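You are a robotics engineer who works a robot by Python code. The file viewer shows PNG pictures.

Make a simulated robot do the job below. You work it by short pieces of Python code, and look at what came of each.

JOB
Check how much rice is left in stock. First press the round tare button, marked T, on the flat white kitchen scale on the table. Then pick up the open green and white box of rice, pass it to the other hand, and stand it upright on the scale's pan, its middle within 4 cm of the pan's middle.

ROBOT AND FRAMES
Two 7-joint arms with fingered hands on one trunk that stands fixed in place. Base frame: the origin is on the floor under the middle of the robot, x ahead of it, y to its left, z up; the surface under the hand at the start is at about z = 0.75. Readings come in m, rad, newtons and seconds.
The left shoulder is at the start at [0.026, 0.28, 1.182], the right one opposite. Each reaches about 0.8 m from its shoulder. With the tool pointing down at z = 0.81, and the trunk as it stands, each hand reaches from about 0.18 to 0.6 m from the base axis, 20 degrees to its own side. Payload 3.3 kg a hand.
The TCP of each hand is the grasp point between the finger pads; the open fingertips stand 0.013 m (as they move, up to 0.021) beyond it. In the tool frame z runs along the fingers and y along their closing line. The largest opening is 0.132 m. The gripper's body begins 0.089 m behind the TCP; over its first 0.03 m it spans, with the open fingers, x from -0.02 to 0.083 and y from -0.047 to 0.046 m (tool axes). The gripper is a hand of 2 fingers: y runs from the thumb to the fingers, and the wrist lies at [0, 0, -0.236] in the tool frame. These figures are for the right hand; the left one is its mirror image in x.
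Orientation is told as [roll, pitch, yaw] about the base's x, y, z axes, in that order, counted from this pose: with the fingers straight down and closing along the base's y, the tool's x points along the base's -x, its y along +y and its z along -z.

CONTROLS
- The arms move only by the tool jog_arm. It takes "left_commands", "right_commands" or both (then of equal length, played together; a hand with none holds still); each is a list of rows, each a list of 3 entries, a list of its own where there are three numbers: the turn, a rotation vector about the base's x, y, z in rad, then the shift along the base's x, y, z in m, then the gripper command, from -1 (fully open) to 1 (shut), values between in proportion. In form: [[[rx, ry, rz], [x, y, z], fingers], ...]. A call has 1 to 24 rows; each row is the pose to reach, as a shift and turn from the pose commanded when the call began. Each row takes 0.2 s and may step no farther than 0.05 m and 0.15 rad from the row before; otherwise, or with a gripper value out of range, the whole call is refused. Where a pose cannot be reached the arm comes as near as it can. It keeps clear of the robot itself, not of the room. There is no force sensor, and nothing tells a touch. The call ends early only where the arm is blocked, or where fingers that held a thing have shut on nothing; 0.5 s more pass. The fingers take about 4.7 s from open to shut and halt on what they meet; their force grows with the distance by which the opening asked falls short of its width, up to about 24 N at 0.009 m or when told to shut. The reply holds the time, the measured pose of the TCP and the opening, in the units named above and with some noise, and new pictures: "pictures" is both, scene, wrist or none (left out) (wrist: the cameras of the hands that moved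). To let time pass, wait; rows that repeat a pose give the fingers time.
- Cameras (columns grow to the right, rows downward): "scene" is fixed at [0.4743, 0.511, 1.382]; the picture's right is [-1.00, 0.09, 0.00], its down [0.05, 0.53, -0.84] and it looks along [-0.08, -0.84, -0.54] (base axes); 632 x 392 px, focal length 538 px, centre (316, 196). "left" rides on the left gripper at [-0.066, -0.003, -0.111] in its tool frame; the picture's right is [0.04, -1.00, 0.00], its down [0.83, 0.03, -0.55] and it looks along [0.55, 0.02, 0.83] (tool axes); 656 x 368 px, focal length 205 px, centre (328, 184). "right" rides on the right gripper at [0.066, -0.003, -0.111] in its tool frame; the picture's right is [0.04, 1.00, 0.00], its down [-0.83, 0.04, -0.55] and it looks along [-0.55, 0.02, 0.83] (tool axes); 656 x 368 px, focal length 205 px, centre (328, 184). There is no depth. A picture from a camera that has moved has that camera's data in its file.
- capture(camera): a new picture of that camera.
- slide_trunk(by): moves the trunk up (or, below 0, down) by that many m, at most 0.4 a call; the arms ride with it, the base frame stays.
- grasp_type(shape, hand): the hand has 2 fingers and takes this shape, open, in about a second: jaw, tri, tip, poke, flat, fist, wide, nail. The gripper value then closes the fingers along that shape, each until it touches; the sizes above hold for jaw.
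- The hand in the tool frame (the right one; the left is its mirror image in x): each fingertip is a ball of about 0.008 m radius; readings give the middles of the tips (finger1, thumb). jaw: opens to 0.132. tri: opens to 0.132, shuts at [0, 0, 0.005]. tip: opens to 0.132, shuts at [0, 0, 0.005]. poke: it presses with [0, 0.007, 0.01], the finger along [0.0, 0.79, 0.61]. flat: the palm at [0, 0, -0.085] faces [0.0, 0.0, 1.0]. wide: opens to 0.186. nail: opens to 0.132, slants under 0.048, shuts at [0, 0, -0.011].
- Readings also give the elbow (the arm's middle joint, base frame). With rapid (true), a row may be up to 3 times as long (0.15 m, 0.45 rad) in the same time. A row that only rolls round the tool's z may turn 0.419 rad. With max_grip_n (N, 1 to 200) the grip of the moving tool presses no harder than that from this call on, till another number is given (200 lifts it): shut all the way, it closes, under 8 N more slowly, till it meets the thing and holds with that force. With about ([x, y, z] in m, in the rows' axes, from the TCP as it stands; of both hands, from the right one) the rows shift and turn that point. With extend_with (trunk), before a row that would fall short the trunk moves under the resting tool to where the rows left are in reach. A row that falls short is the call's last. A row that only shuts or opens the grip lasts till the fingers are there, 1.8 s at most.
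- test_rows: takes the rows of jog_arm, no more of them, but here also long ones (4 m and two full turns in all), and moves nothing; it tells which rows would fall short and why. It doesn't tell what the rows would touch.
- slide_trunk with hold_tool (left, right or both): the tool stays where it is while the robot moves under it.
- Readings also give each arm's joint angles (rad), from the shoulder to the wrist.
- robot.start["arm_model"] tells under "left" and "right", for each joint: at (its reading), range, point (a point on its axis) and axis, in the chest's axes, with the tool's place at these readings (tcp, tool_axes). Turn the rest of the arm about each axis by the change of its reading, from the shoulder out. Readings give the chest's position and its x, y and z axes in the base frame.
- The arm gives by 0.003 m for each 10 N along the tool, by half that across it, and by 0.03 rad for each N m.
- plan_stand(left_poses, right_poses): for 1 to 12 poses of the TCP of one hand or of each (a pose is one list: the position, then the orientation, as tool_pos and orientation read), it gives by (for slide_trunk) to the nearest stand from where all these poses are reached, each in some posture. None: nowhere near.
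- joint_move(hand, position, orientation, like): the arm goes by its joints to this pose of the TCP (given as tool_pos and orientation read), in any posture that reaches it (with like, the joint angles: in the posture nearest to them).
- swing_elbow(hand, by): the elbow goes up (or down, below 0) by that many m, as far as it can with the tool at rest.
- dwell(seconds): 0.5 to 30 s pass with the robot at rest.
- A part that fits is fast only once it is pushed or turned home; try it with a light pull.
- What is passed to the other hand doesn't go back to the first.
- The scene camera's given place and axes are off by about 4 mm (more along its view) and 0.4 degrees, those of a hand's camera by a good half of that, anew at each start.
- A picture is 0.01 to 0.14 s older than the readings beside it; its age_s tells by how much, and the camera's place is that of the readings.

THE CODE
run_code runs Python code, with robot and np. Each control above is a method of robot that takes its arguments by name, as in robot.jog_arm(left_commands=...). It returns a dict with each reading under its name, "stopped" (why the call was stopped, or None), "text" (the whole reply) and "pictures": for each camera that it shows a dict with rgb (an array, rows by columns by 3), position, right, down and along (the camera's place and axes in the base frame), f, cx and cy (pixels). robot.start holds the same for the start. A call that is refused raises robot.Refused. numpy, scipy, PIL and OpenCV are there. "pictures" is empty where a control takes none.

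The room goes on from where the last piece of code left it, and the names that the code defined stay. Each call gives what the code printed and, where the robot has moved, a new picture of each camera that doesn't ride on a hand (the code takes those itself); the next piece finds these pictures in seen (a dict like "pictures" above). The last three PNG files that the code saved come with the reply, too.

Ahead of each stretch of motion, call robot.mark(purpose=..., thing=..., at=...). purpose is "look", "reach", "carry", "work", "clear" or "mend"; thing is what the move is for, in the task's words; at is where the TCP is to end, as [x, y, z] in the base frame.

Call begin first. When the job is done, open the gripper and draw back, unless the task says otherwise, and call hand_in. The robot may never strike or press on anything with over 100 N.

Request:
begin()

```text
The code runs in /workdir/runs/start0.
time: 0.0
left_tool_pos: [0.3467, 0.0094, 1.085]
left_orientation: [-0.002, 0.0, -0.001]
left_gripper_width: 0.1322
left_shape: jaw
left_fingertips: [[-0.0001, 0.0741, 0.0048], [0.0001, -0.0741, 0.0049]]
left_joint angles: [2.346, -0.187, -1.756, 1.306, -1.461, 0.787, -1.676]
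left_elbow: [0.2355, 0.1981, 1.3698]
right_tool_pos: [0.402, -0.4166, 1.0107]
right_orientation: [0.003, 0.001, 0.001]
right_gripper_width: 0.1319
right_shape: jaw
right_fingertips: [[0.0, 0.0732, 0.0048], [-0.0001, -0.0739, 0.0049]]
right_joint angles: [-0.611, 2.468, 0.496, 1.656, -1.129, 0.642, 0.744]
right_elbow: [0.1854, -0.4501, 1.3551]
trunk travel left (down, up): [-0.463, 0.298]
chest position: [0.01, -0.0024, 1.1799]
chest axes: [[0.9995, 0.0005, -0.0328], [-0.0004, 1.0, 0.0019], [0.0328, -0.0019, 0.9995]]
at 0 s; pictures: scene
```

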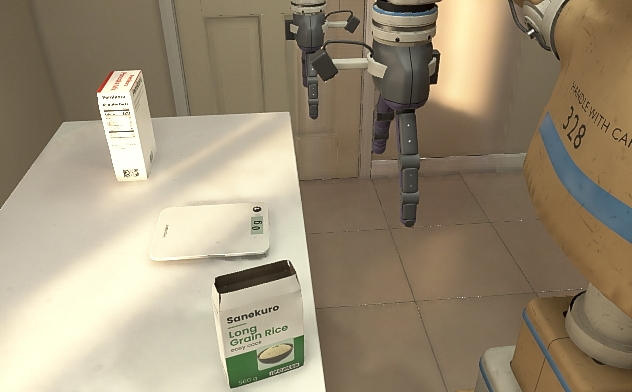

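```python
from PIL import Image
import json
print(robot.start.keys())
print(robot.start['arm_model'])
P={}
for c in ['scene','left','right']:
    r=robot.capture(camera=c)
    p=r['pictures'][c]; P[c]=p
    print(c,{k:v for k,v in p.items() if k!='rgb'})
    im=Image.fromarray(p['rgb']); im.resize((im.width*2,im.height*2),Image.LANCZOS).save(f'{c}0.png')
```

```text
dict_keys(['stopped', 'text', 'time', 'left_tool_pos', 'left_orientation', 'left_gripper_width', 'left_shape', 'left_fingertips', 'left_joint angles', 'left_elbow', 'right_tool_pos', 'right_orientation', 'right_gripper_width', 'right_shape', 'right_fingertips', 'right_joint angles', 'right_elbow', 'trunk travel left (down, up)', 'chest position', 'chest axes', 'pictures', 'arm_model'])
{'left': {'at': [2.34502, -0.18588, -1.75667, 1.30516, -1.46049, 0.78767, -1.67534], 'range': [[-1.15192, 2.96706], [-0.40143, 2.56563], [-2.56563, 2.56563], [0.03491, 2.51327], [-1.46608, 1.46608], [-2.00713, 2.00713], [-3.00197, 3.00197]], 'point': [[0.0157, 0.2165, 0.0004], [0.0157, 0.2825, 0.0003], [0.0769, 0.2665, 0.0606], [0.2196, 0.2017, 0.194], [0.2752, 0.0097, 0.2014], [0.3268, 0.0147, 0.1533], [0.3288, 0.0145, 0.0984]], 'axis': [[-0.0001, -1.0, 0.0019], [-0.7018, 0.0014, 0.7124], [-0.7001, 0.1836, -0.69], [0.714, 0.1802, -0.6765], [-0.6755, -0.0765, -0.7334], [-0.1042, 0.9945, -0.0077], [-0.0362, 0.004, 0.9993]], 'slides': [False, False, False, False, False, False, False], 'tcp': [0.3354, 0.0138, -0.0829], 'tool_axes': [[-0.9993, -0.0001, -0.0362], [0.0, 1.0, -0.004], [0.0362, -0.004, -0.9993]]}, 'right': {'at': [-0.61052, 2.46877, 0.49567, 1.65684, -1.12975, 0.64158, 0.74351], 'range': [[-1.15192, 2.96706], [-0.40143, 2.56563], [-2.56563, 2.56563], [0.03491, 2.51327], [-1.46608, 1.46608], [-2.00713, 2.00713], [-3.00197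, 3.00197]], 'point': [[0.0157, -0.2119, 0.0013], [0.0157, -0.2779, 0.0014], [0.0547, -0.3323, 0.0576], [0.1708, -0.4485, 0.1815], [0.3539, -0.3813, 0.1369], [0.3846, -0.4127, 0.0814], [0.3865, -0.4128, 0.0264]], 'axis': [[-0.0001, -1.0, 0.0019], [-0.8214, 0.0012, 0.5704], [0.446, -0.622, 0.6435], [-0.0778, 0.6893, 0.7202], [0.521, -0.5878, 0.6189], [0.7354, 0.6772, 0.024], [0.0352, -0.0028, -0.9994]], 'slides': [False, False, False, False, False, False, False], 'tcp': [0.3929, -0.4133, -0.1548], 'tool_axes': [[-0.9994, -0.0004, -0.0352], [-0.0003, 1.0, -0.0028], [0.0352, -0.0028, -0.9994]]}}
scene {'position': array([0.4743, 0.511 , 1.382 ]), 'right': array([-0.9957,  0.0924,  0.    ]), 'down': array([ 0.0495,  0.5337, -0.8442]), 'along': array([-0.078 , -0.8406, -0.536 ]), 'f': 538.5, 'cx': 316.0, 'cy': 196.0, 'age_s': 0.107}
left {'position': array([0.4109, 0.0075, 1.1984]), 'right': array([-0.0414, -0.9992, -0.001 ]), 'down': array([-0.833 ,  0.034 ,  0.5523]), 'along': array([-0.5518,  0.0237, -0.8337]), 'f': 205.4, 'cx': 328.0, 'cy': 184.0, 'age_s': 0.093}
right {'position': array([ 0.3356, -0.421 ,  1.1219]), 'right': array([-0.0417,  0.9991, -0.001 ]), 'down': array([0.833 , 0.0353, 0.5522]), 'along': array([ 0.5517,  0.0222, -0.8337]), 'f': 205.4, 'cx': 328.0, 'cy': 184.0, 'age_s': 0.108}
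at 0 s; pictures: scene0.png, left0.png, right0.png
```

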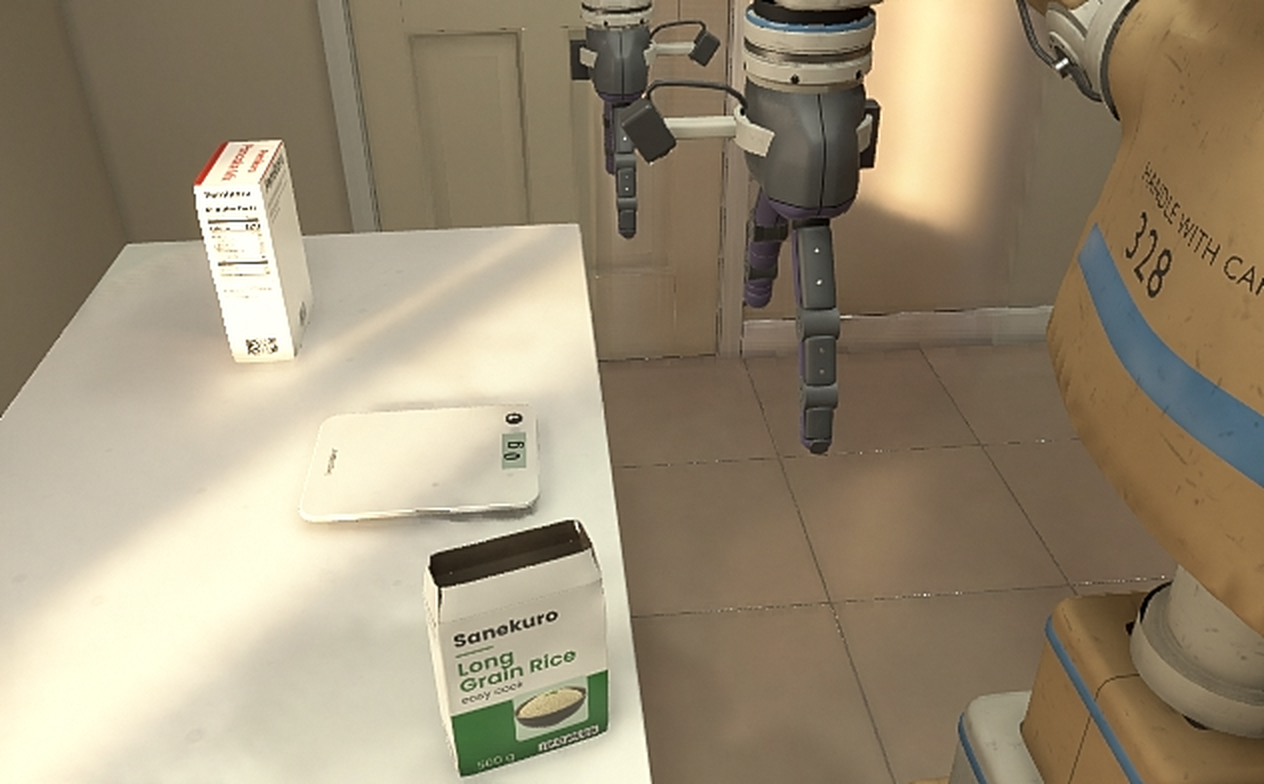

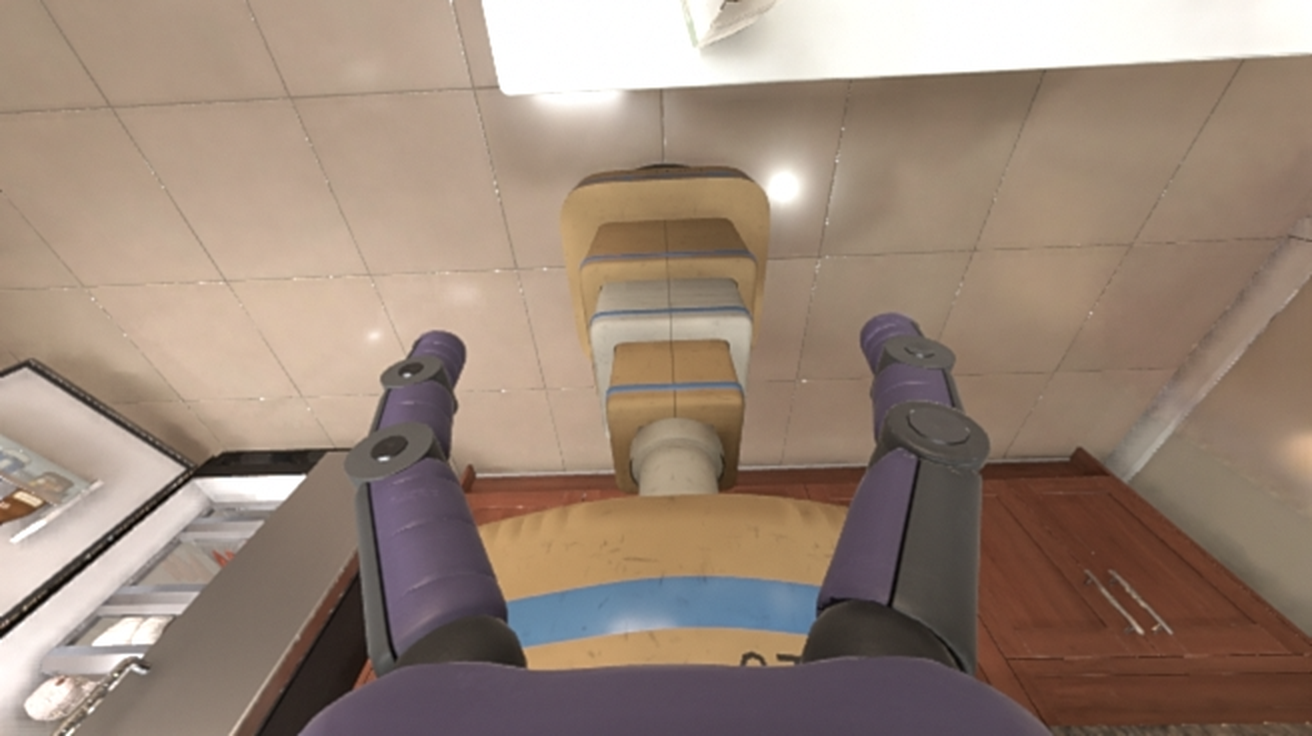

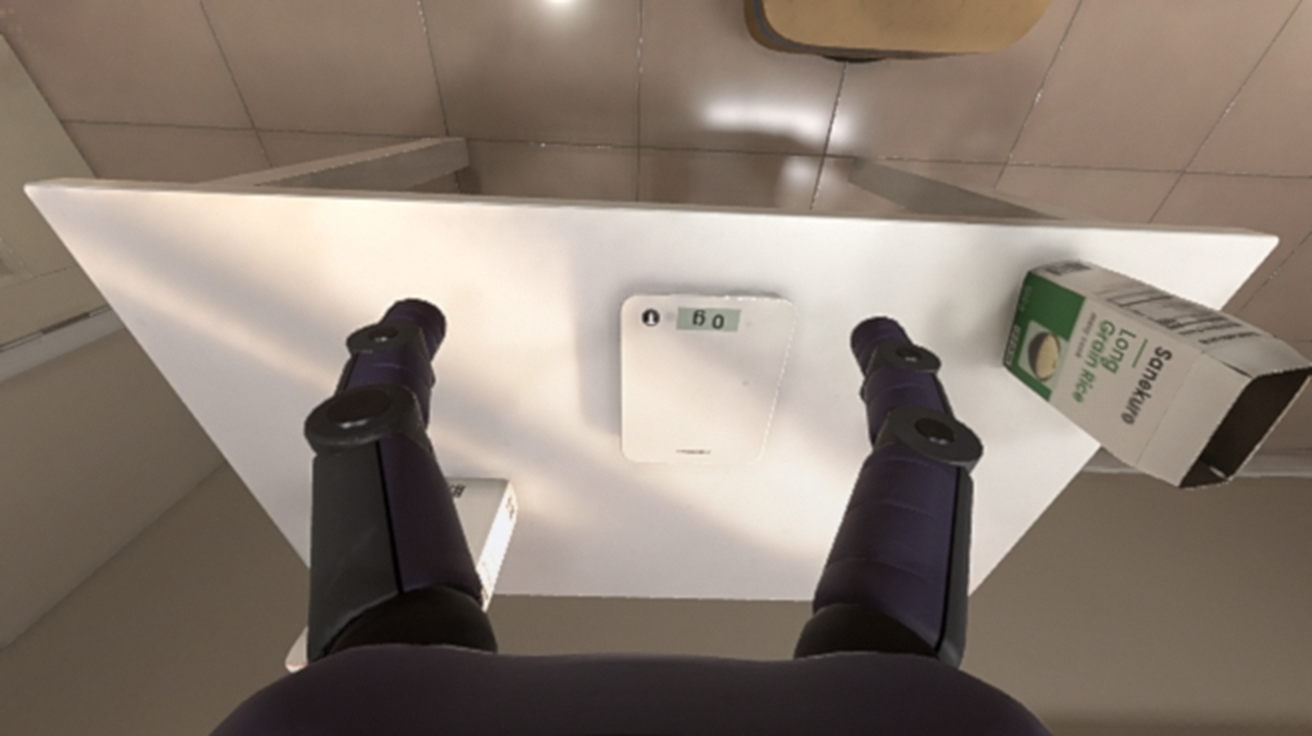

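```python
from PIL import ImageDraw
def crop(p,box,s,name,grid=10):
    im=Image.fromarray(p['rgb'] if isinstance(p,dict) else p).crop(box); im=im.resize((im.width*s,im.height*s),Image.BICUBIC)
    d=ImageDraw.Draw(im)
    for x in range((box[0]//grid+1)*grid,box[2],grid):
        X=(x-box[0]+.5)*s; d.line([X,0,X,6],fill=(255,0,0)); d.text((X+1,6),str(x),fill=(255,0,0))
        for y in range((box[1]//grid+1)*grid,box[3],grid):
            Y=(y-box[1]+.5)*s; d.ellipse([X-1,Y-1,X+1,Y+1],fill=(0,0,255))
    for y in range((box[1]//grid+1)*grid,box[3],grid):
        Y=(y-box[1]+.5)*s; d.line([0,Y,6,Y],fill=(255,0,0)); d.text((7,Y-5),str(y),fill=(255,0,0))
    im.save(name)
crop(P['scene'],(195,245,325,392),7,'a.png')
crop(P['scene'],(140,190,285,270),8,'b.png')
crop(P['right'],(490,120,656,255),7,'c.png')
```

```text
at 0 s; pictures: a.png, b.png, c.png
```

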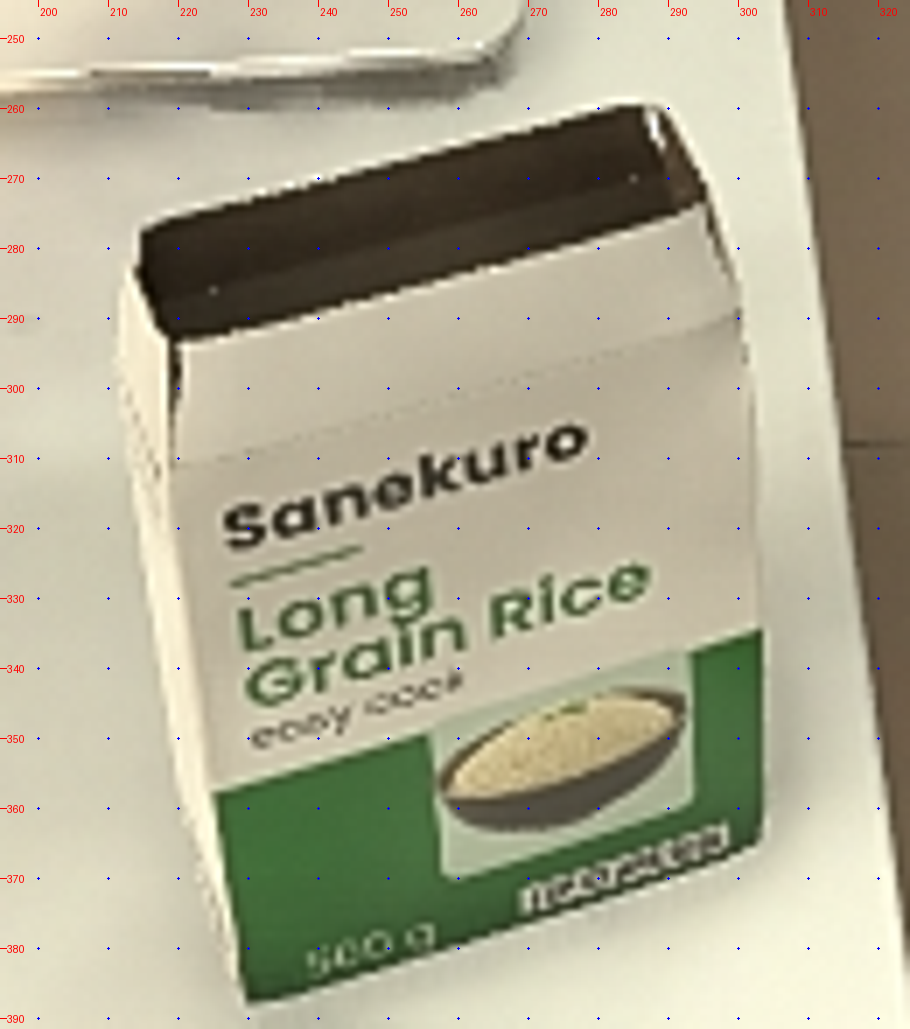

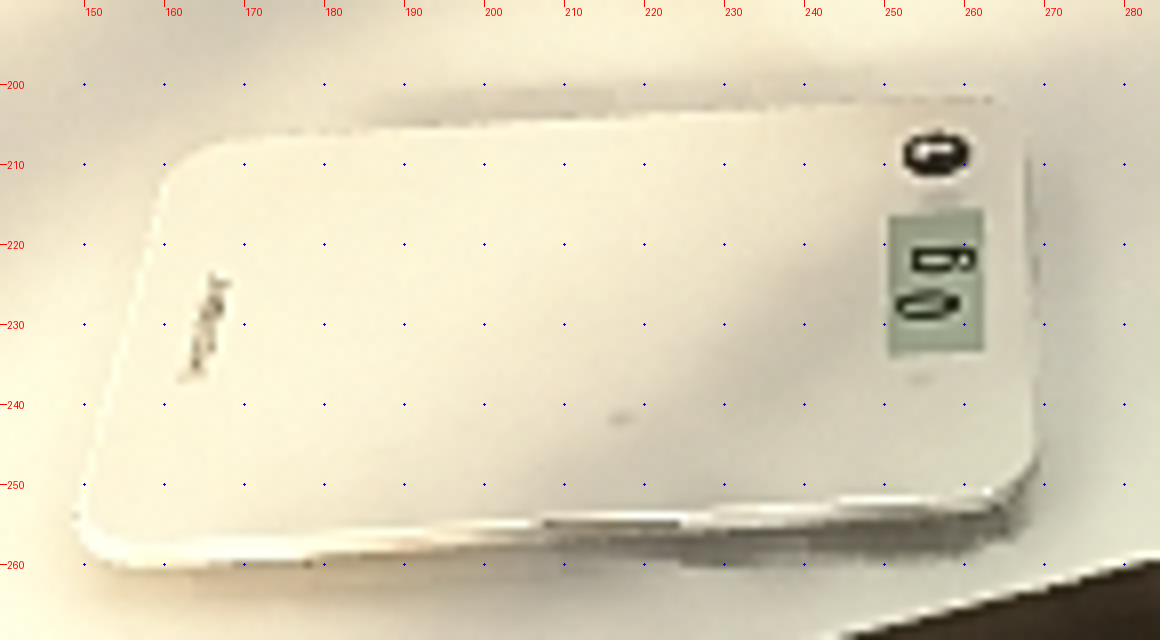

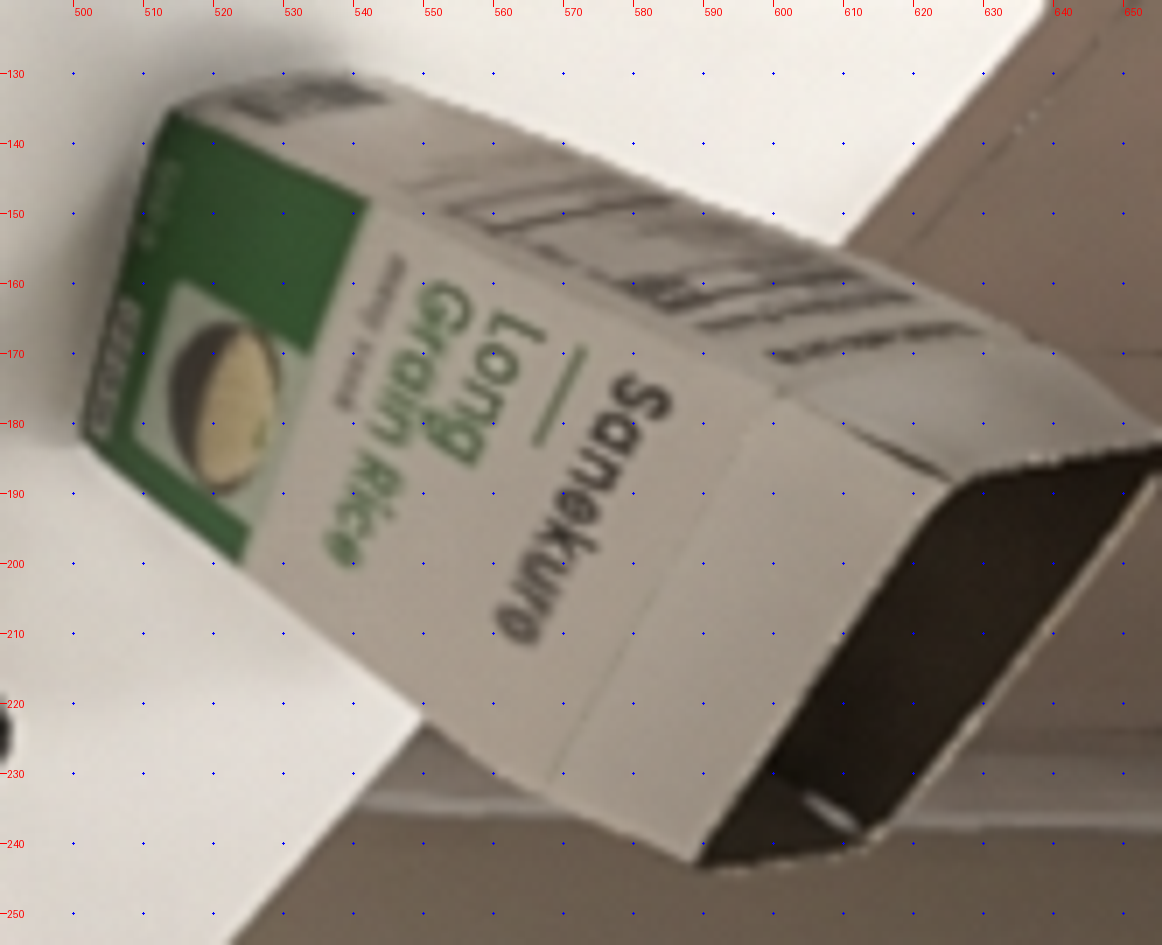

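```python
crop(P['right'],(300,138,410,240),9,'a.png')
crop(P['left'],(320,0,410,50),10,'b.png')
def ray(p,u,v):
    d=np.array(p['along'])+np.array(p['right'])*(u-p['cx'])/p['f']+np.array(p['down'])*(v-p['cy'])/p['f']
    return np.array(p['position']),d/np.linalg.norm(d)
def onz(p,u,v,z):
    o,d=ray(p,u,v); return o+d*(z-o[2])/d[2]
def tri(*obs):
    A=np.zeros((3,3));b=np.zeros(3);R=[ray(*o) for o in obs]
    for o,d in R:
        M=np.eye(3)-np.outer(d,d);A+=M;b+=M@o
    x=np.linalg.solve(A,b)
    return x,[float(np.linalg.norm(np.cross(x-o,d))) for o,d in R]
def proj(p,X):
    X=np.array(X)-p['position']; z=X@p['along']
    return np.array([p['cx']+p['f']*(X@p['right'])/z,p['cy']+p['f']*(X@p['down'])/z]).T
np.set_printoptions(precision=4,suppress=True)
S,Rr,L=P['scene'],P['right'],P['left']
print('button',tri((S,256.5,208.7),(Rr,325.3,158.3)))
print('flap near-x,-y',tri((S,287,259.5),(Rr,626,188.5)))
print('flap far-x,-y',tri((S,214.5,277.5),(Rr,589,243)))
print('flap far-x,+y',tri((S,219,293.5),(Rr,614,240)))
print('table corner',tri((S,289.5,112),(Rr,13,94)))
for z in (.75,):
    print([onz(S,*q,z) for q in [(229.5,388),(303.5,365)]],[onz(Rr,*q,z) for q in [(514,135),(501,182),(537,129.5)]])
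```

```text
button (array([ 0.5117, -0.419 ,  0.7656]), [0.000666795727210479, 0.0006667957272105639])
flap near-x,-y (array([ 0.4609, -0.0587,  0.9194]), [7.087666016843893e-05, 7.087666016842888e-05])
flap far-x,-y (array([ 0.5563, -0.0311,  0.9192]), [0.0003222304987078426, 0.00032223049870798226])
flap far-x,+y (array([ 0.5486, -0.    ,  0.9193]), [0.00021902569784231992, 0.00021902569784235814])
table corner (array([ 0.4193, -0.9451,  0.7502]), [0.0033631611421070773, 0.0033631611421070387])
[array([0.5495, 0.0088, 0.75  ]), array([ 0.4432, -0.0218,  0.75  ])] [array([ 0.4569, -0.0675,  0.75  ]), array([ 0.5607, -0.0387,  0.75  ]), array([ 0.4448, -0.0308,  0.75  ])]
at 0 s; pictures: a.png, b.png
```

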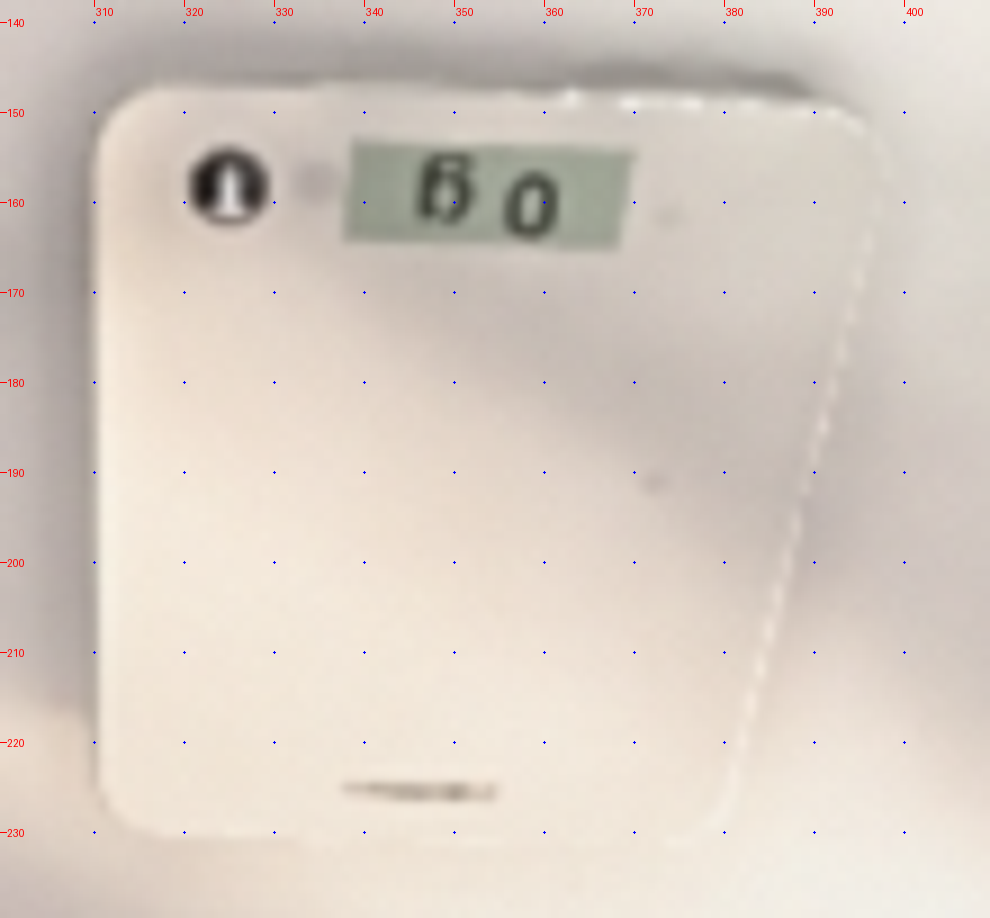

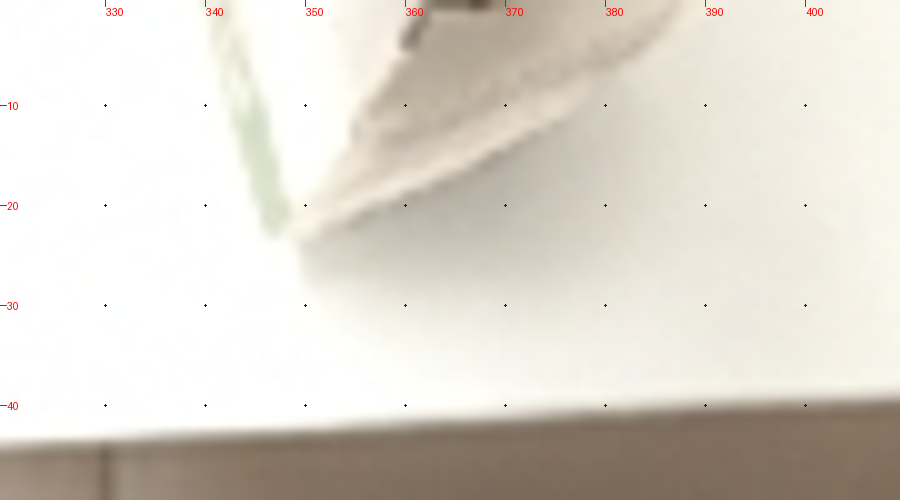

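```python
def ray(p,u,v):
    d=np.array(p['along'])+np.array(p['right'])*(u+.5-p['cx'])/p['f']+np.array(p['down'])*(v+.5-p['cy'])/p['f']
    return np.array(p['position']),d/np.linalg.norm(d)
def proj(p,X):
    X=np.array(X)-p['position']; z=X@p['along']
    return np.array([p['cx']-.5+p['f']*(X@p['right'])/z,p['cy']-.5+p['f']*(X@p['down'])/z]).T
for n,a,b in [('button',(256.5,208.7),(325,158.2)),('spot',(217,241.7),(372.2,191.2)),('d1',(262.4,215.7),(338.8,153)),('d2',(262.5,233.2),(370.2,154.3)),('d3',(250.4,234),(368.2,165.3)),('d4',(250.6,216.5),(337.5,164.2)),('logo',(165,230.3),(346.2,225.4))]:
    print(n,tri((S,*a),(Rr,*b)))
for q in [(310.2,146.3),(399,149),(379.5,231.5),(310.5,230)]: print(onz(Rr,*q,.765))
for q in [(267.5,201.5),(269,250.5),(147.5,258),(161,207)]: print(onz(S,*q,.765))
print('box',[onz(S,*q,.75) for q in [(229.5,388),(303.5,365)]],[onz(Rr,*q,.75) for q in [(514,135),(501,182)]],onz(L,348,23.5,.75))
print(tri((S,303.5,365),(L,348,23.5)))
for z in (.885,.89,.895,.9): print(z,onz(S,219,311.5,z),onz(S,300.5,289,z),onz(Rr,601.5,175.5,z),onz(Rr,567,233,z))
from scipy.spatial.transform import Rotation as Rot
from scipy.optimize import least_squares
AM=robot.start['arm_model']
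R0=np.diag([-1.,1,-1])
def Rof(rpy): return Rot.from_euler('xyz',rpy).as_matrix()@R0
def rpyof(R): return Rot.from_matrix(R@R0.T).as_euler('xyz')
def fk(h,q,st=robot.start,full=False):
    m=AM[h];R=np.eye(3);t=np.zeros(3);pts=[]
    for i in range(7):
        p=np.array(m['point'][i]);a=np.array(m['axis'][i]);a/=np.linalg.norm(a)
        pts.append(R@p+t)
        Ri=Rot.from_rotvec(a*(q[i]-m['at'][i])).as_matrix()
        t=R@(p-Ri@p)+t;R=R@Ri
    C=np.array(st['chest axes']).T;c=np.array(st['chest position'])
    pos=C@(R@np.array(m['tcp'])+t)+c;Rt=C@R@np.array(m['tool_axes']).T
    if full: return pos,Rt,np.array([C@p+c for p in pts])
    return pos,Rt
for h in('left','right'): print(fk(h,robot.start[h+'_joint angles'],full=True))
```

```text
button (array([ 0.5116, -0.4183,  0.7654]), [0.0016671616786485494, 0.001667161678648701])
spot (array([ 0.5859, -0.3148,  0.7642]), [0.0017488083323714165, 0.0017488083323713081])
d1 (array([ 0.4998, -0.3926,  0.7647]), [0.00171109741203842, 0.0017110974120385658])
d2 (array([ 0.5001, -0.3327,  0.7647]), [0.0015975187522176877, 0.0015975187522177835])
d3 (array([ 0.5236, -0.3329,  0.7646]), [0.0019148734934251, 0.0019148734934251665])
d4 (array([ 0.5238, -0.3933,  0.7641]), [0.0020255398686355444, 0.002025539868635454])
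logo (array([ 0.6888, -0.361 ,  0.7646]), [0.001863950908127282, 0.0018639509081272243])
[ 0.4902 -0.4471  0.765 ]
[ 0.4886 -0.2808  0.765 ]
[ 0.7081 -0.2775  0.765 ]
[ 0.7102 -0.4474  0.765 ]
[ 0.4871 -0.4425  0.765 ]
[ 0.4872 -0.2764  0.765 ]
[ 0.7063 -0.2749  0.765 ]
[ 0.7068 -0.442   0.765 ]
box [array([0.5488, 0.0097, 0.75  ]), array([ 0.4426, -0.0208,  0.75  ])] [array([ 0.4578, -0.066 ,  0.75  ]), array([ 0.562, -0.037,  0.75 ])] [ 0.4439 -0.0289  0.75  ]
(array([ 0.4433, -0.0295,  0.7401]), [0.0012742871558397012, 0.001274287155839791])
0.885 [ 0.5512 -0.0029  0.885 ] [ 0.444  -0.0355  0.885 ] [ 0.4638 -0.0466  0.885 ] [ 0.5732 -0.0174  0.885 ]
0.89 [0.5504 0.0023 0.89  ] [ 0.4443 -0.03    0.89  ] [ 0.4611 -0.0545  0.89  ] [ 0.5682 -0.0259  0.89  ]
0.895 [0.5497 0.0075 0.895 ] [ 0.4446 -0.0245  0.895 ] [ 0.4584 -0.0624  0.895 ] [ 0.5632 -0.0344  0.895 ]
0.9 [0.5489 0.0127 0.9   ] [ 0.4449 -0.019   0.9   ] [ 0.4557 -0.0703  0.9   ] [ 0.5581 -0.0429  0.9   ]
(array([0.3422, 0.0116, 1.0861]), array([[-1.    ,  0.0016,  0.0047],
       [ 0.0016,  1.    , -0.0008],
       [-0.0047, -0.0008, -1.    ]]), array([[0.0256, 0.2141, 1.1802],
       [0.0256, 0.2801, 1.1802],
       [0.0887, 0.2639, 1.2385],
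       [0.2355, 0.1987, 1.3671],
       [0.291 , 0.0066, 1.3722],
       [0.3411, 0.0117, 1.3225],
       [0.3413, 0.0117, 1.2676]]))
(array([ 0.398 , -0.4151,  1.0114]), array([[-1.0001,  0.0001,  0.0029],
       [ 0.0001,  1.    ,  0.0006],
       [-0.0029,  0.0006, -1.0001]]), array([[ 0.0258, -0.2143,  1.1803],
       [ 0.0258, -0.2803,  1.1803],
       [ 0.0667, -0.3348,  1.235 ],
       [ 0.1869, -0.4513,  1.3547],
       [ 0.3684, -0.3841,  1.3043],
       [ 0.3973, -0.4153,  1.2478],
       [ 0.3975, -0.4152,  1.1927]]))
at 0 s; pictures: none, as the robot has not moved
```

```python
rng=np.array(AM['left']['range'])
def ik(h,pos,R,q0,st=robot.start,w=0.002):
    q0=np.clip(q0,rng[:,0]+.021,rng[:,1]-.021)
    def f(q):
        p,Rt=fk(h,q,st)
        return np.r_[p-pos,0.25*Rot.from_matrix(Rt@R.T).as_rotvec(),w*(q-q0)]
    s=least_squares(f,q0,bounds=(rng[:,0]+.02,rng[:,1]-.02),max_nfev=60)
    return s.x,np.linalg.norm(s.fun[:6])
def Ryt(yaw,tilt): # tilt: fingers lean forward (deg)
    return Rof([0,-np.radians(tilt),np.radians(yaw)])
B=np.array([.503,-.0285,.75]); BY=15.8
qL=np.array(robot.start['left_joint angles']);qR=np.array(robot.start['right_joint angles'])
for tilt in (-20,0,15,30,45,60):
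    pos=B+[0,0,.122];R=Ryt(BY,tilt)
    q,e=ik('left',pos,R,qL); print('L',tilt,q,round(e,4),fk('left',q,full=True)[2][3])
    print(robot.plan_stand(left_poses=[list(pos)+list(rpyof(R))])['text'])
for tilt in (0,15,30):
    q,e=ik('right',np.array([.512,-.419,.775]),Ryt(0,tilt),qR); print('btn',tilt,q,round(e,4),fk('right',q,full=True)[2][3])
for yaw in (0,20,45):
  for tilt in (50,65,80):
    q,e=ik('right',np.array([.607,-.361,.85]),Ryt(yaw,tilt),qR); print('place',yaw,tilt,q,round(e,4),fk('right',q,full=True)[2][3])
```

```text
L -20 [ 1.7323 -0.3814 -2.5456  0.5625 -0.636   1.1384 -1.3723] 0.0661 [0.2908 0.1571 1.1919]
by: None
L 0 [ 1.8341 -0.3814 -2.4076  0.8052 -0.7927  0.7225 -1.4114] 0.0423 [0.2866 0.1542 1.2209]
by: None
L 15 [ 1.2819 -0.3814 -0.6466  0.5107 -1.3239 -1.2346 -2.4664] 0.0249 [0.2835 0.156  1.1191]
by: None
L 30 [ 0.963  -0.3814 -0.7476  0.9817 -0.6892 -1.6653 -2.9624] 0.0005 [0.2496 0.154  1.0404]
by: None
L 45 [ 1.0954 -0.3814 -1.1016  0.9165 -1.1392 -1.5484 -2.2516] 0.0003 [0.2603 0.1484 1.0653]
by: None
L 60 [ 1.1043 -0.3814 -1.4486  0.9686 -0.9997 -1.6035 -2.1118] 0.0002 [0.2559 0.1457 1.0597]
by: None
btn 0 [-1.1319  2.5456  0.2904  1.4413 -0.4205  0.3527  0.9154] 0.0716 [ 0.2619 -0.4369  1.2532]
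btn 15 [-1.1319  2.5456  0.2111  1.5372 -0.247   0.1204  0.9669] 0.0429 [ 0.2611 -0.4387  1.2522]
btn 30 [-1.1319  2.5456  0.0923  1.6685 -0.0247 -0.1824  0.9742] 0.0331 [ 0.2596 -0.4415  1.251 ]
place 0 50 [-1.1319  2.5456  0.3005  1.6487 -0.0239 -0.4154  0.9229] 0.0373 [ 0.2621 -0.4367  1.2533]
place 0 65 [-1.1319  2.5456  0.1826  1.7439  0.2302 -0.6471  0.8271] 0.0608 [ 0.2607 -0.4394  1.2519]
place 0 80 [-1.1319  2.5456  0.1089  1.7961  0.4423 -0.791   0.7098] 0.0981 [ 0.2598 -0.4411  1.2511]
place 20 50 [-1.1319  2.5456  0.1353  1.5332  0.2826 -0.1484  0.6613] 0.0371 [ 0.2601 -0.4405  1.2514]
place 20 65 [-1.1319  2.5456  0.0142  1.6205  0.54   -0.3404  0.6019] 0.0645 [ 0.2585 -0.4433  1.2504]
place 20 80 [-1.1319  2.5269 -0.043   1.6765  0.7292 -0.4525  0.5136] 0.1036 [ 0.2548 -0.4491  1.2488]
place 45 50 [-1.1319  2.5334  0.0493  1.3786  0.4713  0.2123  0.4198] 0.0634 [ 0.2571 -0.4454  1.2498]
place 45 65 [-1.1319  2.4337  0.0379  1.461   0.6283  0.1158  0.3455] 0.0909 [ 0.2408 -0.4687  1.2427]
place 45 80 [-1.1319  2.351   0.0304  1.526   0.7645  0.0596  0.2837] 0.1262 [ 0.2257 -0.4865  1.2361]
at 0 s; pictures: scene
```

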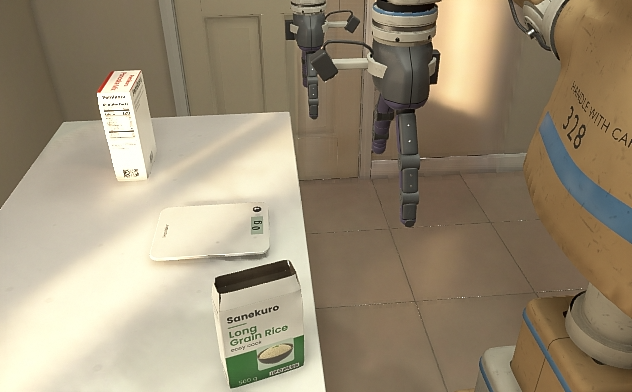

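```python
cmd={h:[np.array(robot.start[h+'_tool_pos']),Rof(robot.start[h+'_orientation'])] for h in('left','right')}
def row(h,pos,R,g):
    return [Rot.from_matrix(R@cmd[h][1].T).as_rotvec().tolist(),(np.array(pos)-cmd[h][0]).tolist(),float(g)]
for tilt in (0,15,30):
    print('btn',tilt,robot.test_rows(right_commands=[row('right',[.512,-.419,.775],Ryt(0,tilt),-1)])['text'])
for tilt in (30,45,60):
    print('L thick',tilt,robot.test_rows(left_commands=[row('left',B+[0,0,.12],Ryt(BY,tilt),-1)])['text'])
for tilt in (15,30,45,60,80):
    print('L wide',tilt,robot.test_rows(left_commands=[row('left',B+[0,0,.12],Ryt(BY-90,tilt),-1)])['text'])
rs=np.random.RandomState(0)
def ikall(h,pos,R,n=25,st=robot.start):
    out=[]
    for i in range(n):
        q,e=ik(h,pos,R,rs.uniform(rng[:,0],rng[:,1]),st,w=0.0005)
        if e<.002: out.append((min((q-rng[:,0]).min(),(rng[:,1]-q).min()),q))
    out.sort(key=lambda a:-a[0]); return out
for tilt in (0,20):
    print('btn',tilt)
    for m,q in ikall('right',np.array([.512,-.419,.775]),Ryt(0,tilt))[:6]: print(round(m,2),q,fk('right',q,full=True)[2][3])
```

```text
btn 0 right hand would fall short: row 1 (row 1: joint 1, 2 at its end (1 is at the shoulder); short by 0.099 m and 0.0 rad; another posture of the arm reaches the last pose; with extend_with the robot looks for a place from which the rows are in reach)
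right fingertips at the last pose, as now bent (base frame): [[0.51, -0.345, 0.771], [0.51, -0.493, 0.771]]
btn 15 right hand would fall short: row 1 (row 1: joint 1, 2 at its end (1 is at the shoulder); short by 0.047 m and 0.052 rad; another posture of the arm reaches the last pose; with extend_with the robot looks for a place from which the rows are in reach)
right fingertips at the last pose, as now bent (base frame): [[0.512, -0.345, 0.771], [0.511, -0.493, 0.771]]
btn 30 right hand would fall short: row 1 (row 1: joint 1, 2 at its end (1 is at the shoulder); short by 0.027 m and 0.052 rad; another posture of the arm reaches the last pose; with extend_with the robot looks for a place from which the rows are in reach)
right fingertips at the last pose, as now bent (base frame): [[0.513, -0.345, 0.771], [0.513, -0.493, 0.772]]
L thick 30 left hand would fall short: row 1 (row 1: the arm would meet the robot's body; short by 0.213 m and 0.471 rad; no clear posture reaches the last pose from here; it does with the tool turned by [-0.209, -0.07, -0.14] rad about the base axes; with extend_with the robot looks for a place from which the rows are in reach)
left fingertips at the last pose, as now bent (base frame): [[0.484, 0.045, 0.867], [0.524, -0.098, 0.867]]
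L thick 45 left hand would fall short: row 1 (row 1: the arm would meet the robot's body; short by 0.202 m and 0.628 rad; no clear posture reaches the last pose from here; it does with the tool turned by [-0.175, -0.052, -0.192] rad about the base axes; with extend_with the robot looks for a place from which the rows are in reach)
left fingertips at the last pose, as now bent (base frame): [[0.485, 0.045, 0.868], [0.525, -0.098, 0.868]]
L thick 60 left hand would fall short: row 1 (row 1: the arm would meet the robot's body; short by 0.202 m and 0.82 rad; the last pose is in reach with the trunk moved by -0.05 m; with extend_with the robot looks for a place from which the rows are in reach)
left fingertips at the last pose, as now bent (base frame): [[0.485, 0.045, 0.869], [0.526, -0.098, 0.869]]
L wide 15 left hand would fall short: row 1 (row 1: the arm would meet the robot's body; short by 0.009 m and 0.035 rad; the last pose is in reach with the trunk moved by -0.05 m; with extend_with the robot looks for a place from which the rows are in reach)
left fingertips at the last pose, as now bent (base frame): [[0.573, -0.008, 0.867], [0.43, -0.049, 0.867]]
L wide 30 every row is in reach
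left fingertips at the last pose, as now bent (base frame): [[0.573, -0.009, 0.867], [0.43, -0.05, 0.867]]
L wide 45 every row is in reach
left fingertips at the last pose, as now bent (base frame): [[0.574, -0.01, 0.868], [0.43, -0.051, 0.868]]
L wide 60 every row is in reach
left fingertips at the last pose, as now bent (base frame): [[0.574, -0.011, 0.869], [0.431, -0.052, 0.869]]
L wide 80 every row is in reach
left fingertips at the last pose, as now bent (base frame): [[0.574, -0.011, 0.871], [0.431, -0.052, 0.871]]
btn 0
0.37 [ 0.9082  0.2685  0.2698  0.7201 -0.6372 -1.6416 -1.3105] [ 0.258  -0.3648  1.0234]
0.33 [ 0.8642  0.2317  0.2578  0.8155 -0.3707 -1.6813 -1.5444] [ 0.2531 -0.3541  1.0114]
0.32 [ 0.8569  0.1946  0.14    0.8425  0.2282 -1.6903 -2.0348] [ 0.2547 -0.3404  1.0081]
0.22 [ 1.1622  0.3901 -0.1054  0.253  -1.016  -1.2653 -0.889 ] [ 0.2828 -0.3882  1.0911]
0.2 [ 1.1715  0.3907 -0.1221  0.2374 -1.0171 -1.2504 -0.8861] [ 0.2837 -0.3879  1.0934]
0.17 [ 1.1883  0.3909 -0.1517  0.2089 -1.0172 -1.2238 -0.8829] [ 0.2853 -0.3872  1.0976]
btn 20
0.6 [ 1.4381  0.8561 -1.8221  1.2884 -0.8654 -0.1485  0.4225] [ 0.2337 -0.4821  1.1394]
0.56 [ 1.3864  0.8632 -1.7229  1.2775 -0.9065 -0.1802  0.3816] [ 0.2308 -0.4833  1.1316]
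0.51 [ 1.3261  0.8674 -1.6079  1.2646 -0.9517 -0.2186  0.3352] [ 0.2278 -0.484   1.1226]
0.5 [ 1.2996  0.8679 -1.5575  1.2589 -0.9708 -0.2361  0.3152] [ 0.2265 -0.4841  1.1187]
0.48 [ 1.2825  0.8679 -1.5248  1.2552 -0.9829 -0.2476  0.3023] [ 0.2257 -0.4841  1.1161]
0.46 [ 1.5789  0.8178 -2.1021  1.3191 -0.7361 -0.0655  0.5451] [ 0.2426 -0.4759  1.1615]
at 0 s; pictures: scene
```

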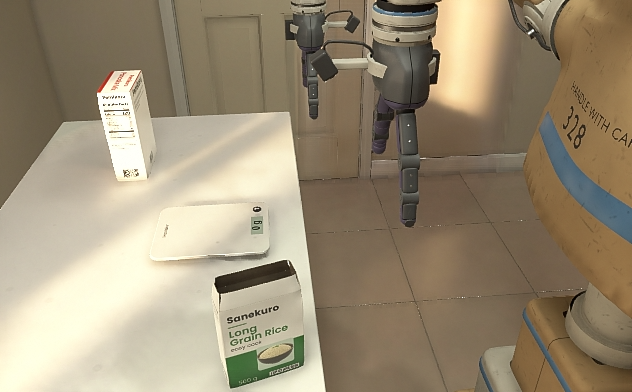

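```python
import time
t0=time.time()
for hd in (15.8,8,0):
  for tilt in (30,45,55,65,75,85):
    pos=B+[0,0,.12];R=Ryt(hd,tilt)
    print(hd,tilt,robot.plan_stand(left_poses=[list(pos)+list(rpyof(R))])['text'],'|',robot.test_rows(left_commands=[row('left',pos,R,-1)])['text'].split('\n')[0][40:260])
print(time.time()-t0)
```

```text
15.8 30 by: None | : the arm would meet the robot's body; short by 0.213 m and 0.471 rad; no clear posture reaches the last pose from here; it does with the tool turned by [-0.209, -0.07, -0.14] rad about the base axes; with extend_with th
15.8 45 by: None | : the arm would meet the robot's body; short by 0.202 m and 0.628 rad; no clear posture reaches the last pose from here; it does with the tool turned by [-0.175, -0.052, -0.192] rad about the base axes; with extend_with 
15.8 55 by: None | : the arm would meet the robot's body; short by 0.202 m and 0.75 rad; the last pose is in reach with the trunk moved by -0.05 m; with extend_with the robot looks for a place from which the rows are in reach)
15.8 65 by: None | : the arm would meet the robot's body; short by 0.207 m and 0.89 rad; the last pose is in reach with the trunk moved by -0.1 m; with extend_with the robot looks for a place from which the rows are in reach)
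15.8 75 by: -0.1 | : the arm would meet the robot's body; short by 0.209 m and 1.03 rad; the last pose is in reach with the trunk moved by -0.1 m; with extend_with the robot looks for a place from which the rows are in reach)
15.8 85 by: None | : the arm would meet the robot's body; short by 0.211 m and 1.187 rad; no clear posture reaches the last pose from here; it does with the tool turned by [-0.035, -0.017, -0.524] rad about the base axes; with extend_with 
8 30 by: None | : the arm would meet the robot's body; short by 0.146 m and 0.297 rad; no clear posture reaches the last pose from here; it does with the tool turned by [-0.227, -0.035, -0.14] rad about the base axes; with extend_with t
8 45 by: -0.1 | : the arm would meet the robot's body; short by 0.168 m and 0.506 rad; another posture of the arm reaches the last pose; with extend_with the robot looks for a place from which the rows are in reach)
8 55 by: -0.1 | : the arm would meet the robot's body; short by 0.173 m and 0.628 rad; another posture of the arm reaches the last pose; with extend_with the robot looks for a place from which the rows are in reach)
8 65 by: -0.1 | : the arm would meet the robot's body; short by 0.179 m and 0.768 rad; the last pose is in reach with the trunk moved by -0.05 m; with extend_with the robot looks for a place from which the rows are in reach)
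8 75 by: -0.1 | : the arm would meet the robot's body; short by 0.189 m and 0.925 rad; the last pose is in reach with the trunk moved by -0.05 m; with extend_with the robot looks for a place from which the rows are in reach)
8 85 by: -0.2 | : the arm would meet the robot's body; short by 0.197 m and 1.1 rad; the last pose is in reach with the trunk moved by -0.1 m; with extend_with the robot looks for a place from which the rows are in reach)
0 30 by: None | : the arm would meet the robot's body; short by 0.099 m and 0.192 rad; no clear posture reaches the last pose from here; it does with the tool turned by [-0.227, 0.0, -0.14] rad about the base axes; with extend_with the 
0 45 by: -0.1 | : the arm would meet the robot's body; short by 0.124 m and 0.367 rad; another posture of the arm reaches the last pose; with extend_with the robot looks for a place from which the rows are in reach)
0 55 by: -0.1 | : the arm would meet the robot's body; short by 0.135 m and 0.489 rad; another posture of the arm reaches the last pose; with extend_with the robot looks for a place from which the rows are in reach)
0 65 by: -0.1 | : the arm would meet the robot's body; short by 0.156 m and 0.663 rad; the last pose is in reach with the trunk moved by -0.05 m; with extend_with the robot looks for a place from which the rows are in reach)
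0 75 by: -0.2 | : the arm would meet the robot's body; short by 0.169 m and 0.838 rad; the last pose is in reach with the trunk moved by -0.05 m; with extend_with the robot looks for a place from which the rows are in reach)
0 85 by: -0.1 | : the arm would meet the robot's body; short by 0.179 m and 0.995 rad; the last pose is in reach with the trunk moved by -0.1 m; with extend_with the robot looks for a place from which the rows are in reach)
2.815340518951416
at 0 s; pictures: scene
```

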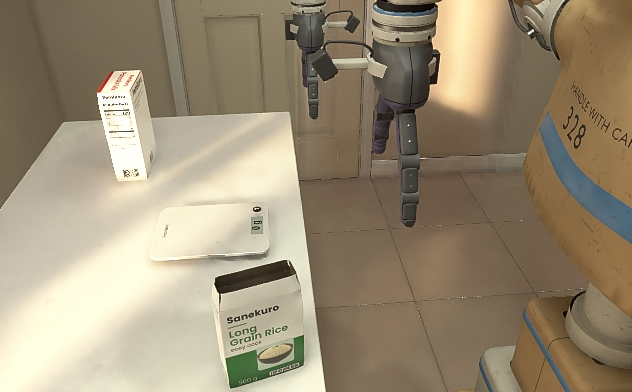

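```python
BT=np.array([.5116,-.4185,.7655])
robot.mark(purpose='reach',thing='tare button',at=[.512,-.419,.80])
r=robot.grasp_type(shape='poke',hand='right'); print(r['text'])
def cap(c,name=None,s=2):
    p=robot.capture(camera=c)['pictures'][c]
    if name:
        im=Image.fromarray(p['rgb']); im.resize((im.width*s,im.height*s),Image.LANCZOS).save(name)
    return p
p=cap('right','a.png')
def pose(pos,R): return [float(v) for v in list(pos)+list(rpyof(R))]
for hd in (15.8,12,9):
  for tilt in (55,65,70,75):
    R=Ryt(hd,tilt); g=B+[0,0,.123]-.011*R[:,2]
    print(hd,tilt,robot.plan_stand(left_poses=[pose(g,R),pose(g+[0,0,.04],R),pose(g+[0,0,.08],R)])['text'],robot.plan_stand(left_poses=[pose(g,R),pose(g-.04*R[:,2],R),pose(g-.08*R[:,2],R)])['text'])
```

```text
time: 1.6
left_tool_pos: [0.3464, 0.0091, 1.0851]
left_orientation: [0.0, 0.002, -0.001]
left_gripper_width: 0.1322
left_shape: jaw
left_fingertips: [[-0.0001, 0.0741, 0.0048], [0.0001, -0.0741, 0.0049]]
left_joint angles: [2.346, -0.188, -1.758, 1.304, -1.461, 0.791, -1.677]
left_elbow: [0.2383, 0.1968, 1.3658]
right_tool_pos: [0.4017, -0.4167, 1.0103]
right_orientation: [0.003, 0.001, 0.002]
right_gripper_width: 0.0
right_shape: poke
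right_fingertips: [[0.0001, 0.0118, -0.0304], [0.0002, 0.001, 0.0031]]
right_joint angles: [-0.611, 2.468, 0.496, 1.656, -1.129, 0.642, 0.742]
right_elbow: [0.1854, -0.4501, 1.3551]
trunk travel left (down, up): [-0.463, 0.298]
chest position: [0.01, -0.0024, 1.1799]
chest axes: [[0.9995, 0.0001, -0.0328], [0.0, 1.0, 0.0019], [0.0328, -0.0019, 0.9995]]
15.8 55 by: None by: None
15.8 65 by: None by: None
15.8 70 by: None by: None
15.8 75 by: None by: None
12 55 by: None by: None
12 65 by: -0.1 by: None
12 70 by: -0.1 by: None
12 75 by: -0.1 by: None
9 55 by: -0.1 by: None
9 65 by: -0.1 by: None
9 70 by: -0.1 by: None
9 75 by: -0.1 by: None
at 2 s; pictures: scene, a.png
```

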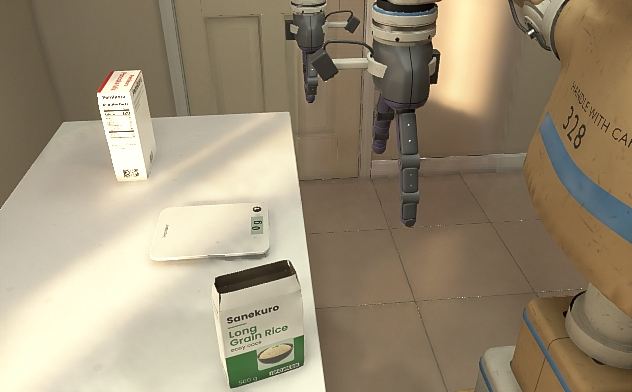

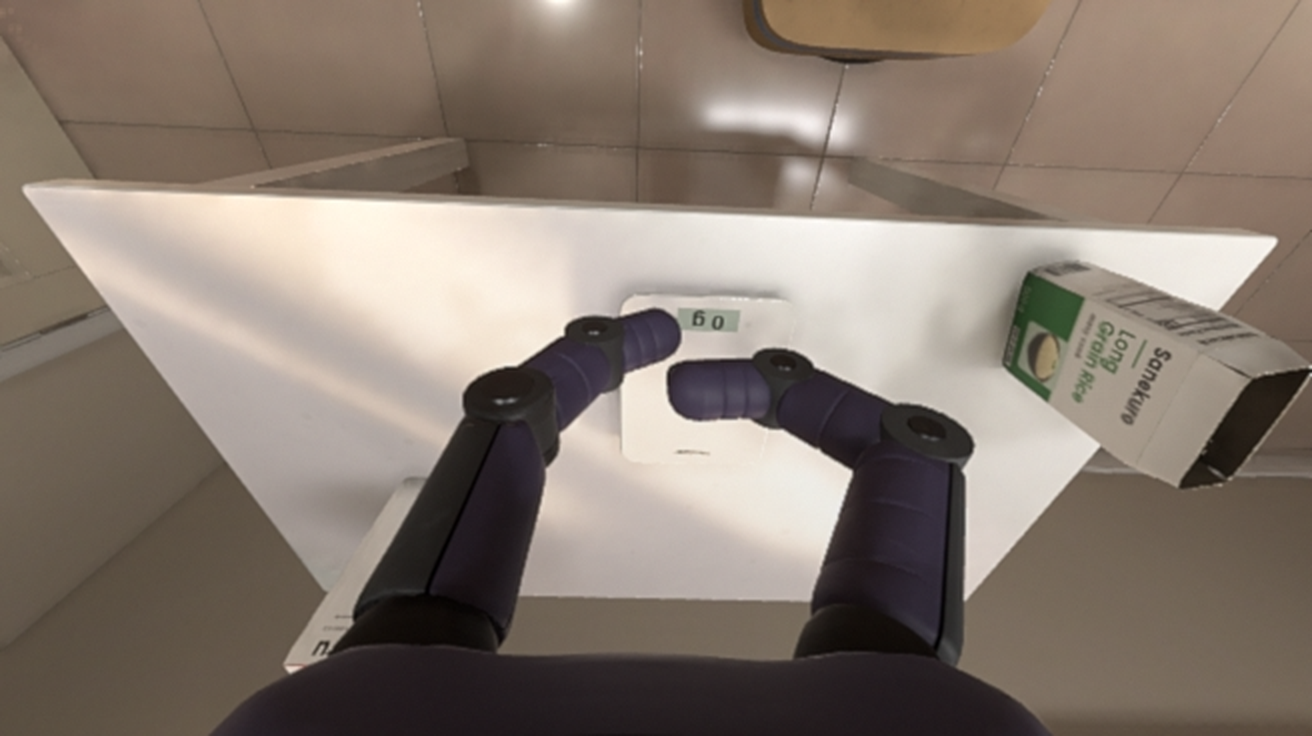

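```python
st1={'chest axes':r['chest axes'],'chest position':np.array(r['chest position'])-[0,0,.1]}
TIP=np.array([.0002,.001,.0031])
Rb=Rof([np.radians(-18),np.radians(-20),0])
def bpos(h): return BT+[0,0,.008+h]-Rb@TIP
qn=np.array([1.2,.7,-1.2,1.4,-.4,-.3,0])
q,e=ik('right',bpos(.15),Rb,qn);print('pre',q,e,fk('right',q,full=True)[2][3]); qpre=q
q,e=ik('right',bpos(0),Rb,q,st1);print('btn',q,e,fk('right',q,st1,full=True)[2][3]); qb=q
ql,e=ik('left',B+[0,0,.125],Ryt(12,68),np.array([1.1,-.3,-1.4,1,-1,-1.6,-2.1]),st1);print('Lg',ql,e,fk('left',ql,st1,full=True)[2][3])
for H in ([.47,-.06],[.47,-.12]):
  for hd in (-70,-90,-105):
    q,e=ik('left',np.r_[H,.75+.05+.125],Ryt(hd,68),np.array([1.2,.3,-1.4,1,0,0,-2.1]),st1);print(H,hd,'L',q,round(e,4),fk('left',q,st1,full=True)[2][3])
    q,e=ik('right',np.r_[H,.75+.05+.087],Ryt(hd+180,72),qb,st1);print(H,hd,'R',q,round(e,4),fk('right',q,st1,full=True)[2][3])
for hd in (20,35,50):
    q2,e=ik('right',np.array([.607,-.361,.852]),Ryt(hd,72),q,st1);print('place',hd,q2,round(e,4),fk('right',q2,st1,full=True)[2][3])
print([onz(S,*q,.75) for q in [(117,180),(147,179),(156,147)]])
```

```text
pre [ 1.8068  0.7173 -1.8205  1.4845 -1.4461 -0.3001  0.8103] 5.748638280048169e-05 [ 0.2598 -0.4509  1.2224]
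btn [ 1.7008  0.7121 -1.8556  1.4612 -1.3314 -0.3649  0.8006] 3.404584883132701e-06 [ 0.2635 -0.45    1.0965]
Lg [ 1.0775 -0.318  -1.1919  1.2875 -1.1115 -1.9111 -2.2935] 2.5252711154426957e-05 [0.2636 0.1641 0.9553]
[0.47, -0.06] -70 L [ 1.8313  0.3963 -2.1201  1.7704  0.0916 -0.0676 -2.9819] 0.0001 [0.2997 0.3703 1.1296]
[0.47, -0.06] -70 R [ 1.5372  0.3452 -1.945   0.8268 -0.1842  1.3712 -0.4736] 0.0001 [ 0.3075 -0.354   1.0523]
[0.47, -0.06] -90 L [ 1.8232  0.283  -2.2594  1.3848  0.3156  0.5228 -2.982 ] 0.0 [0.3084 0.3404 1.126 ]
[0.47, -0.06] -90 R [ 1.4233  0.6754 -1.6251  1.4136 -0.3598  0.733  -0.4648] 0.0001 [ 0.2666 -0.4403  1.0359]
[0.47, -0.06] -105 L [ 1.6808  0.1458 -2.1801  0.9379  0.3785  1.0167 -2.982 ] 0.0 [0.3176 0.2995 1.0876]
[0.47, -0.06] -105 R [ 1.3598  0.8143 -1.6012  1.738  -0.2281  0.3079 -0.3238] 0.0 [ 0.2397 -0.4726  1.0271]
[0.47, -0.12] -70 L [ 1.7317  0.2463 -1.9548  1.646  -0.0426 -0.12   -2.982 ] 0.0 [0.3135 0.3257 1.1077]
[0.47, -0.12] -70 R [ 1.549   0.4415 -2.0037  0.8037 -0.1408  1.4884 -0.4888] 0.0001 [ 0.2991 -0.3814  1.0546]
[0.47, -0.12] -90 L [ 1.7599  0.1393 -2.1437  1.2648  0.2082  0.489  -2.982 ] 0.0 [0.3162 0.297  1.1116]
[0.47, -0.12] -90 R [ 1.45    0.7875 -1.6648  1.383  -0.3795  0.8726 -0.5193] 0.0001 [ 0.2483 -0.4667  1.0441]
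[0.47, -0.12] -105 L [ 1.6266 -0.0319 -2.1145  0.751   0.2979  1.0254 -2.982 ] 0.0001 [0.3163 0.2466 1.0733]
[0.47, -0.12] -105 R [ 1.3755  0.9515 -1.6214  1.7173 -0.2328  0.4626 -0.3596] 0.0 [ 0.2127 -0.501   1.0363]
place 20 [ 1.1893  1.1365 -1.5704  1.5995  0.0739 -0.1304 -0.147 ] 0.0 [ 0.1617 -0.5326  1.0213]
place 35 [ 1.213   1.0951 -1.5447  1.3348 -0.0191  0.3372 -0.2219] 0.0 [ 0.1729 -0.5262  1.0213]
place 50 [ 1.286   0.9329 -1.585   0.9054 -0.1376  0.8443 -0.346 ] 0.0001 [ 0.2122 -0.4974  1.0195]
[array([ 0.8295, -0.5883,  0.75  ]), array([ 0.7618, -0.5865,  0.75  ]), array([ 0.7662, -0.7476,  0.75  ])]
at 2 s; pictures: none, as the robot has not moved
```

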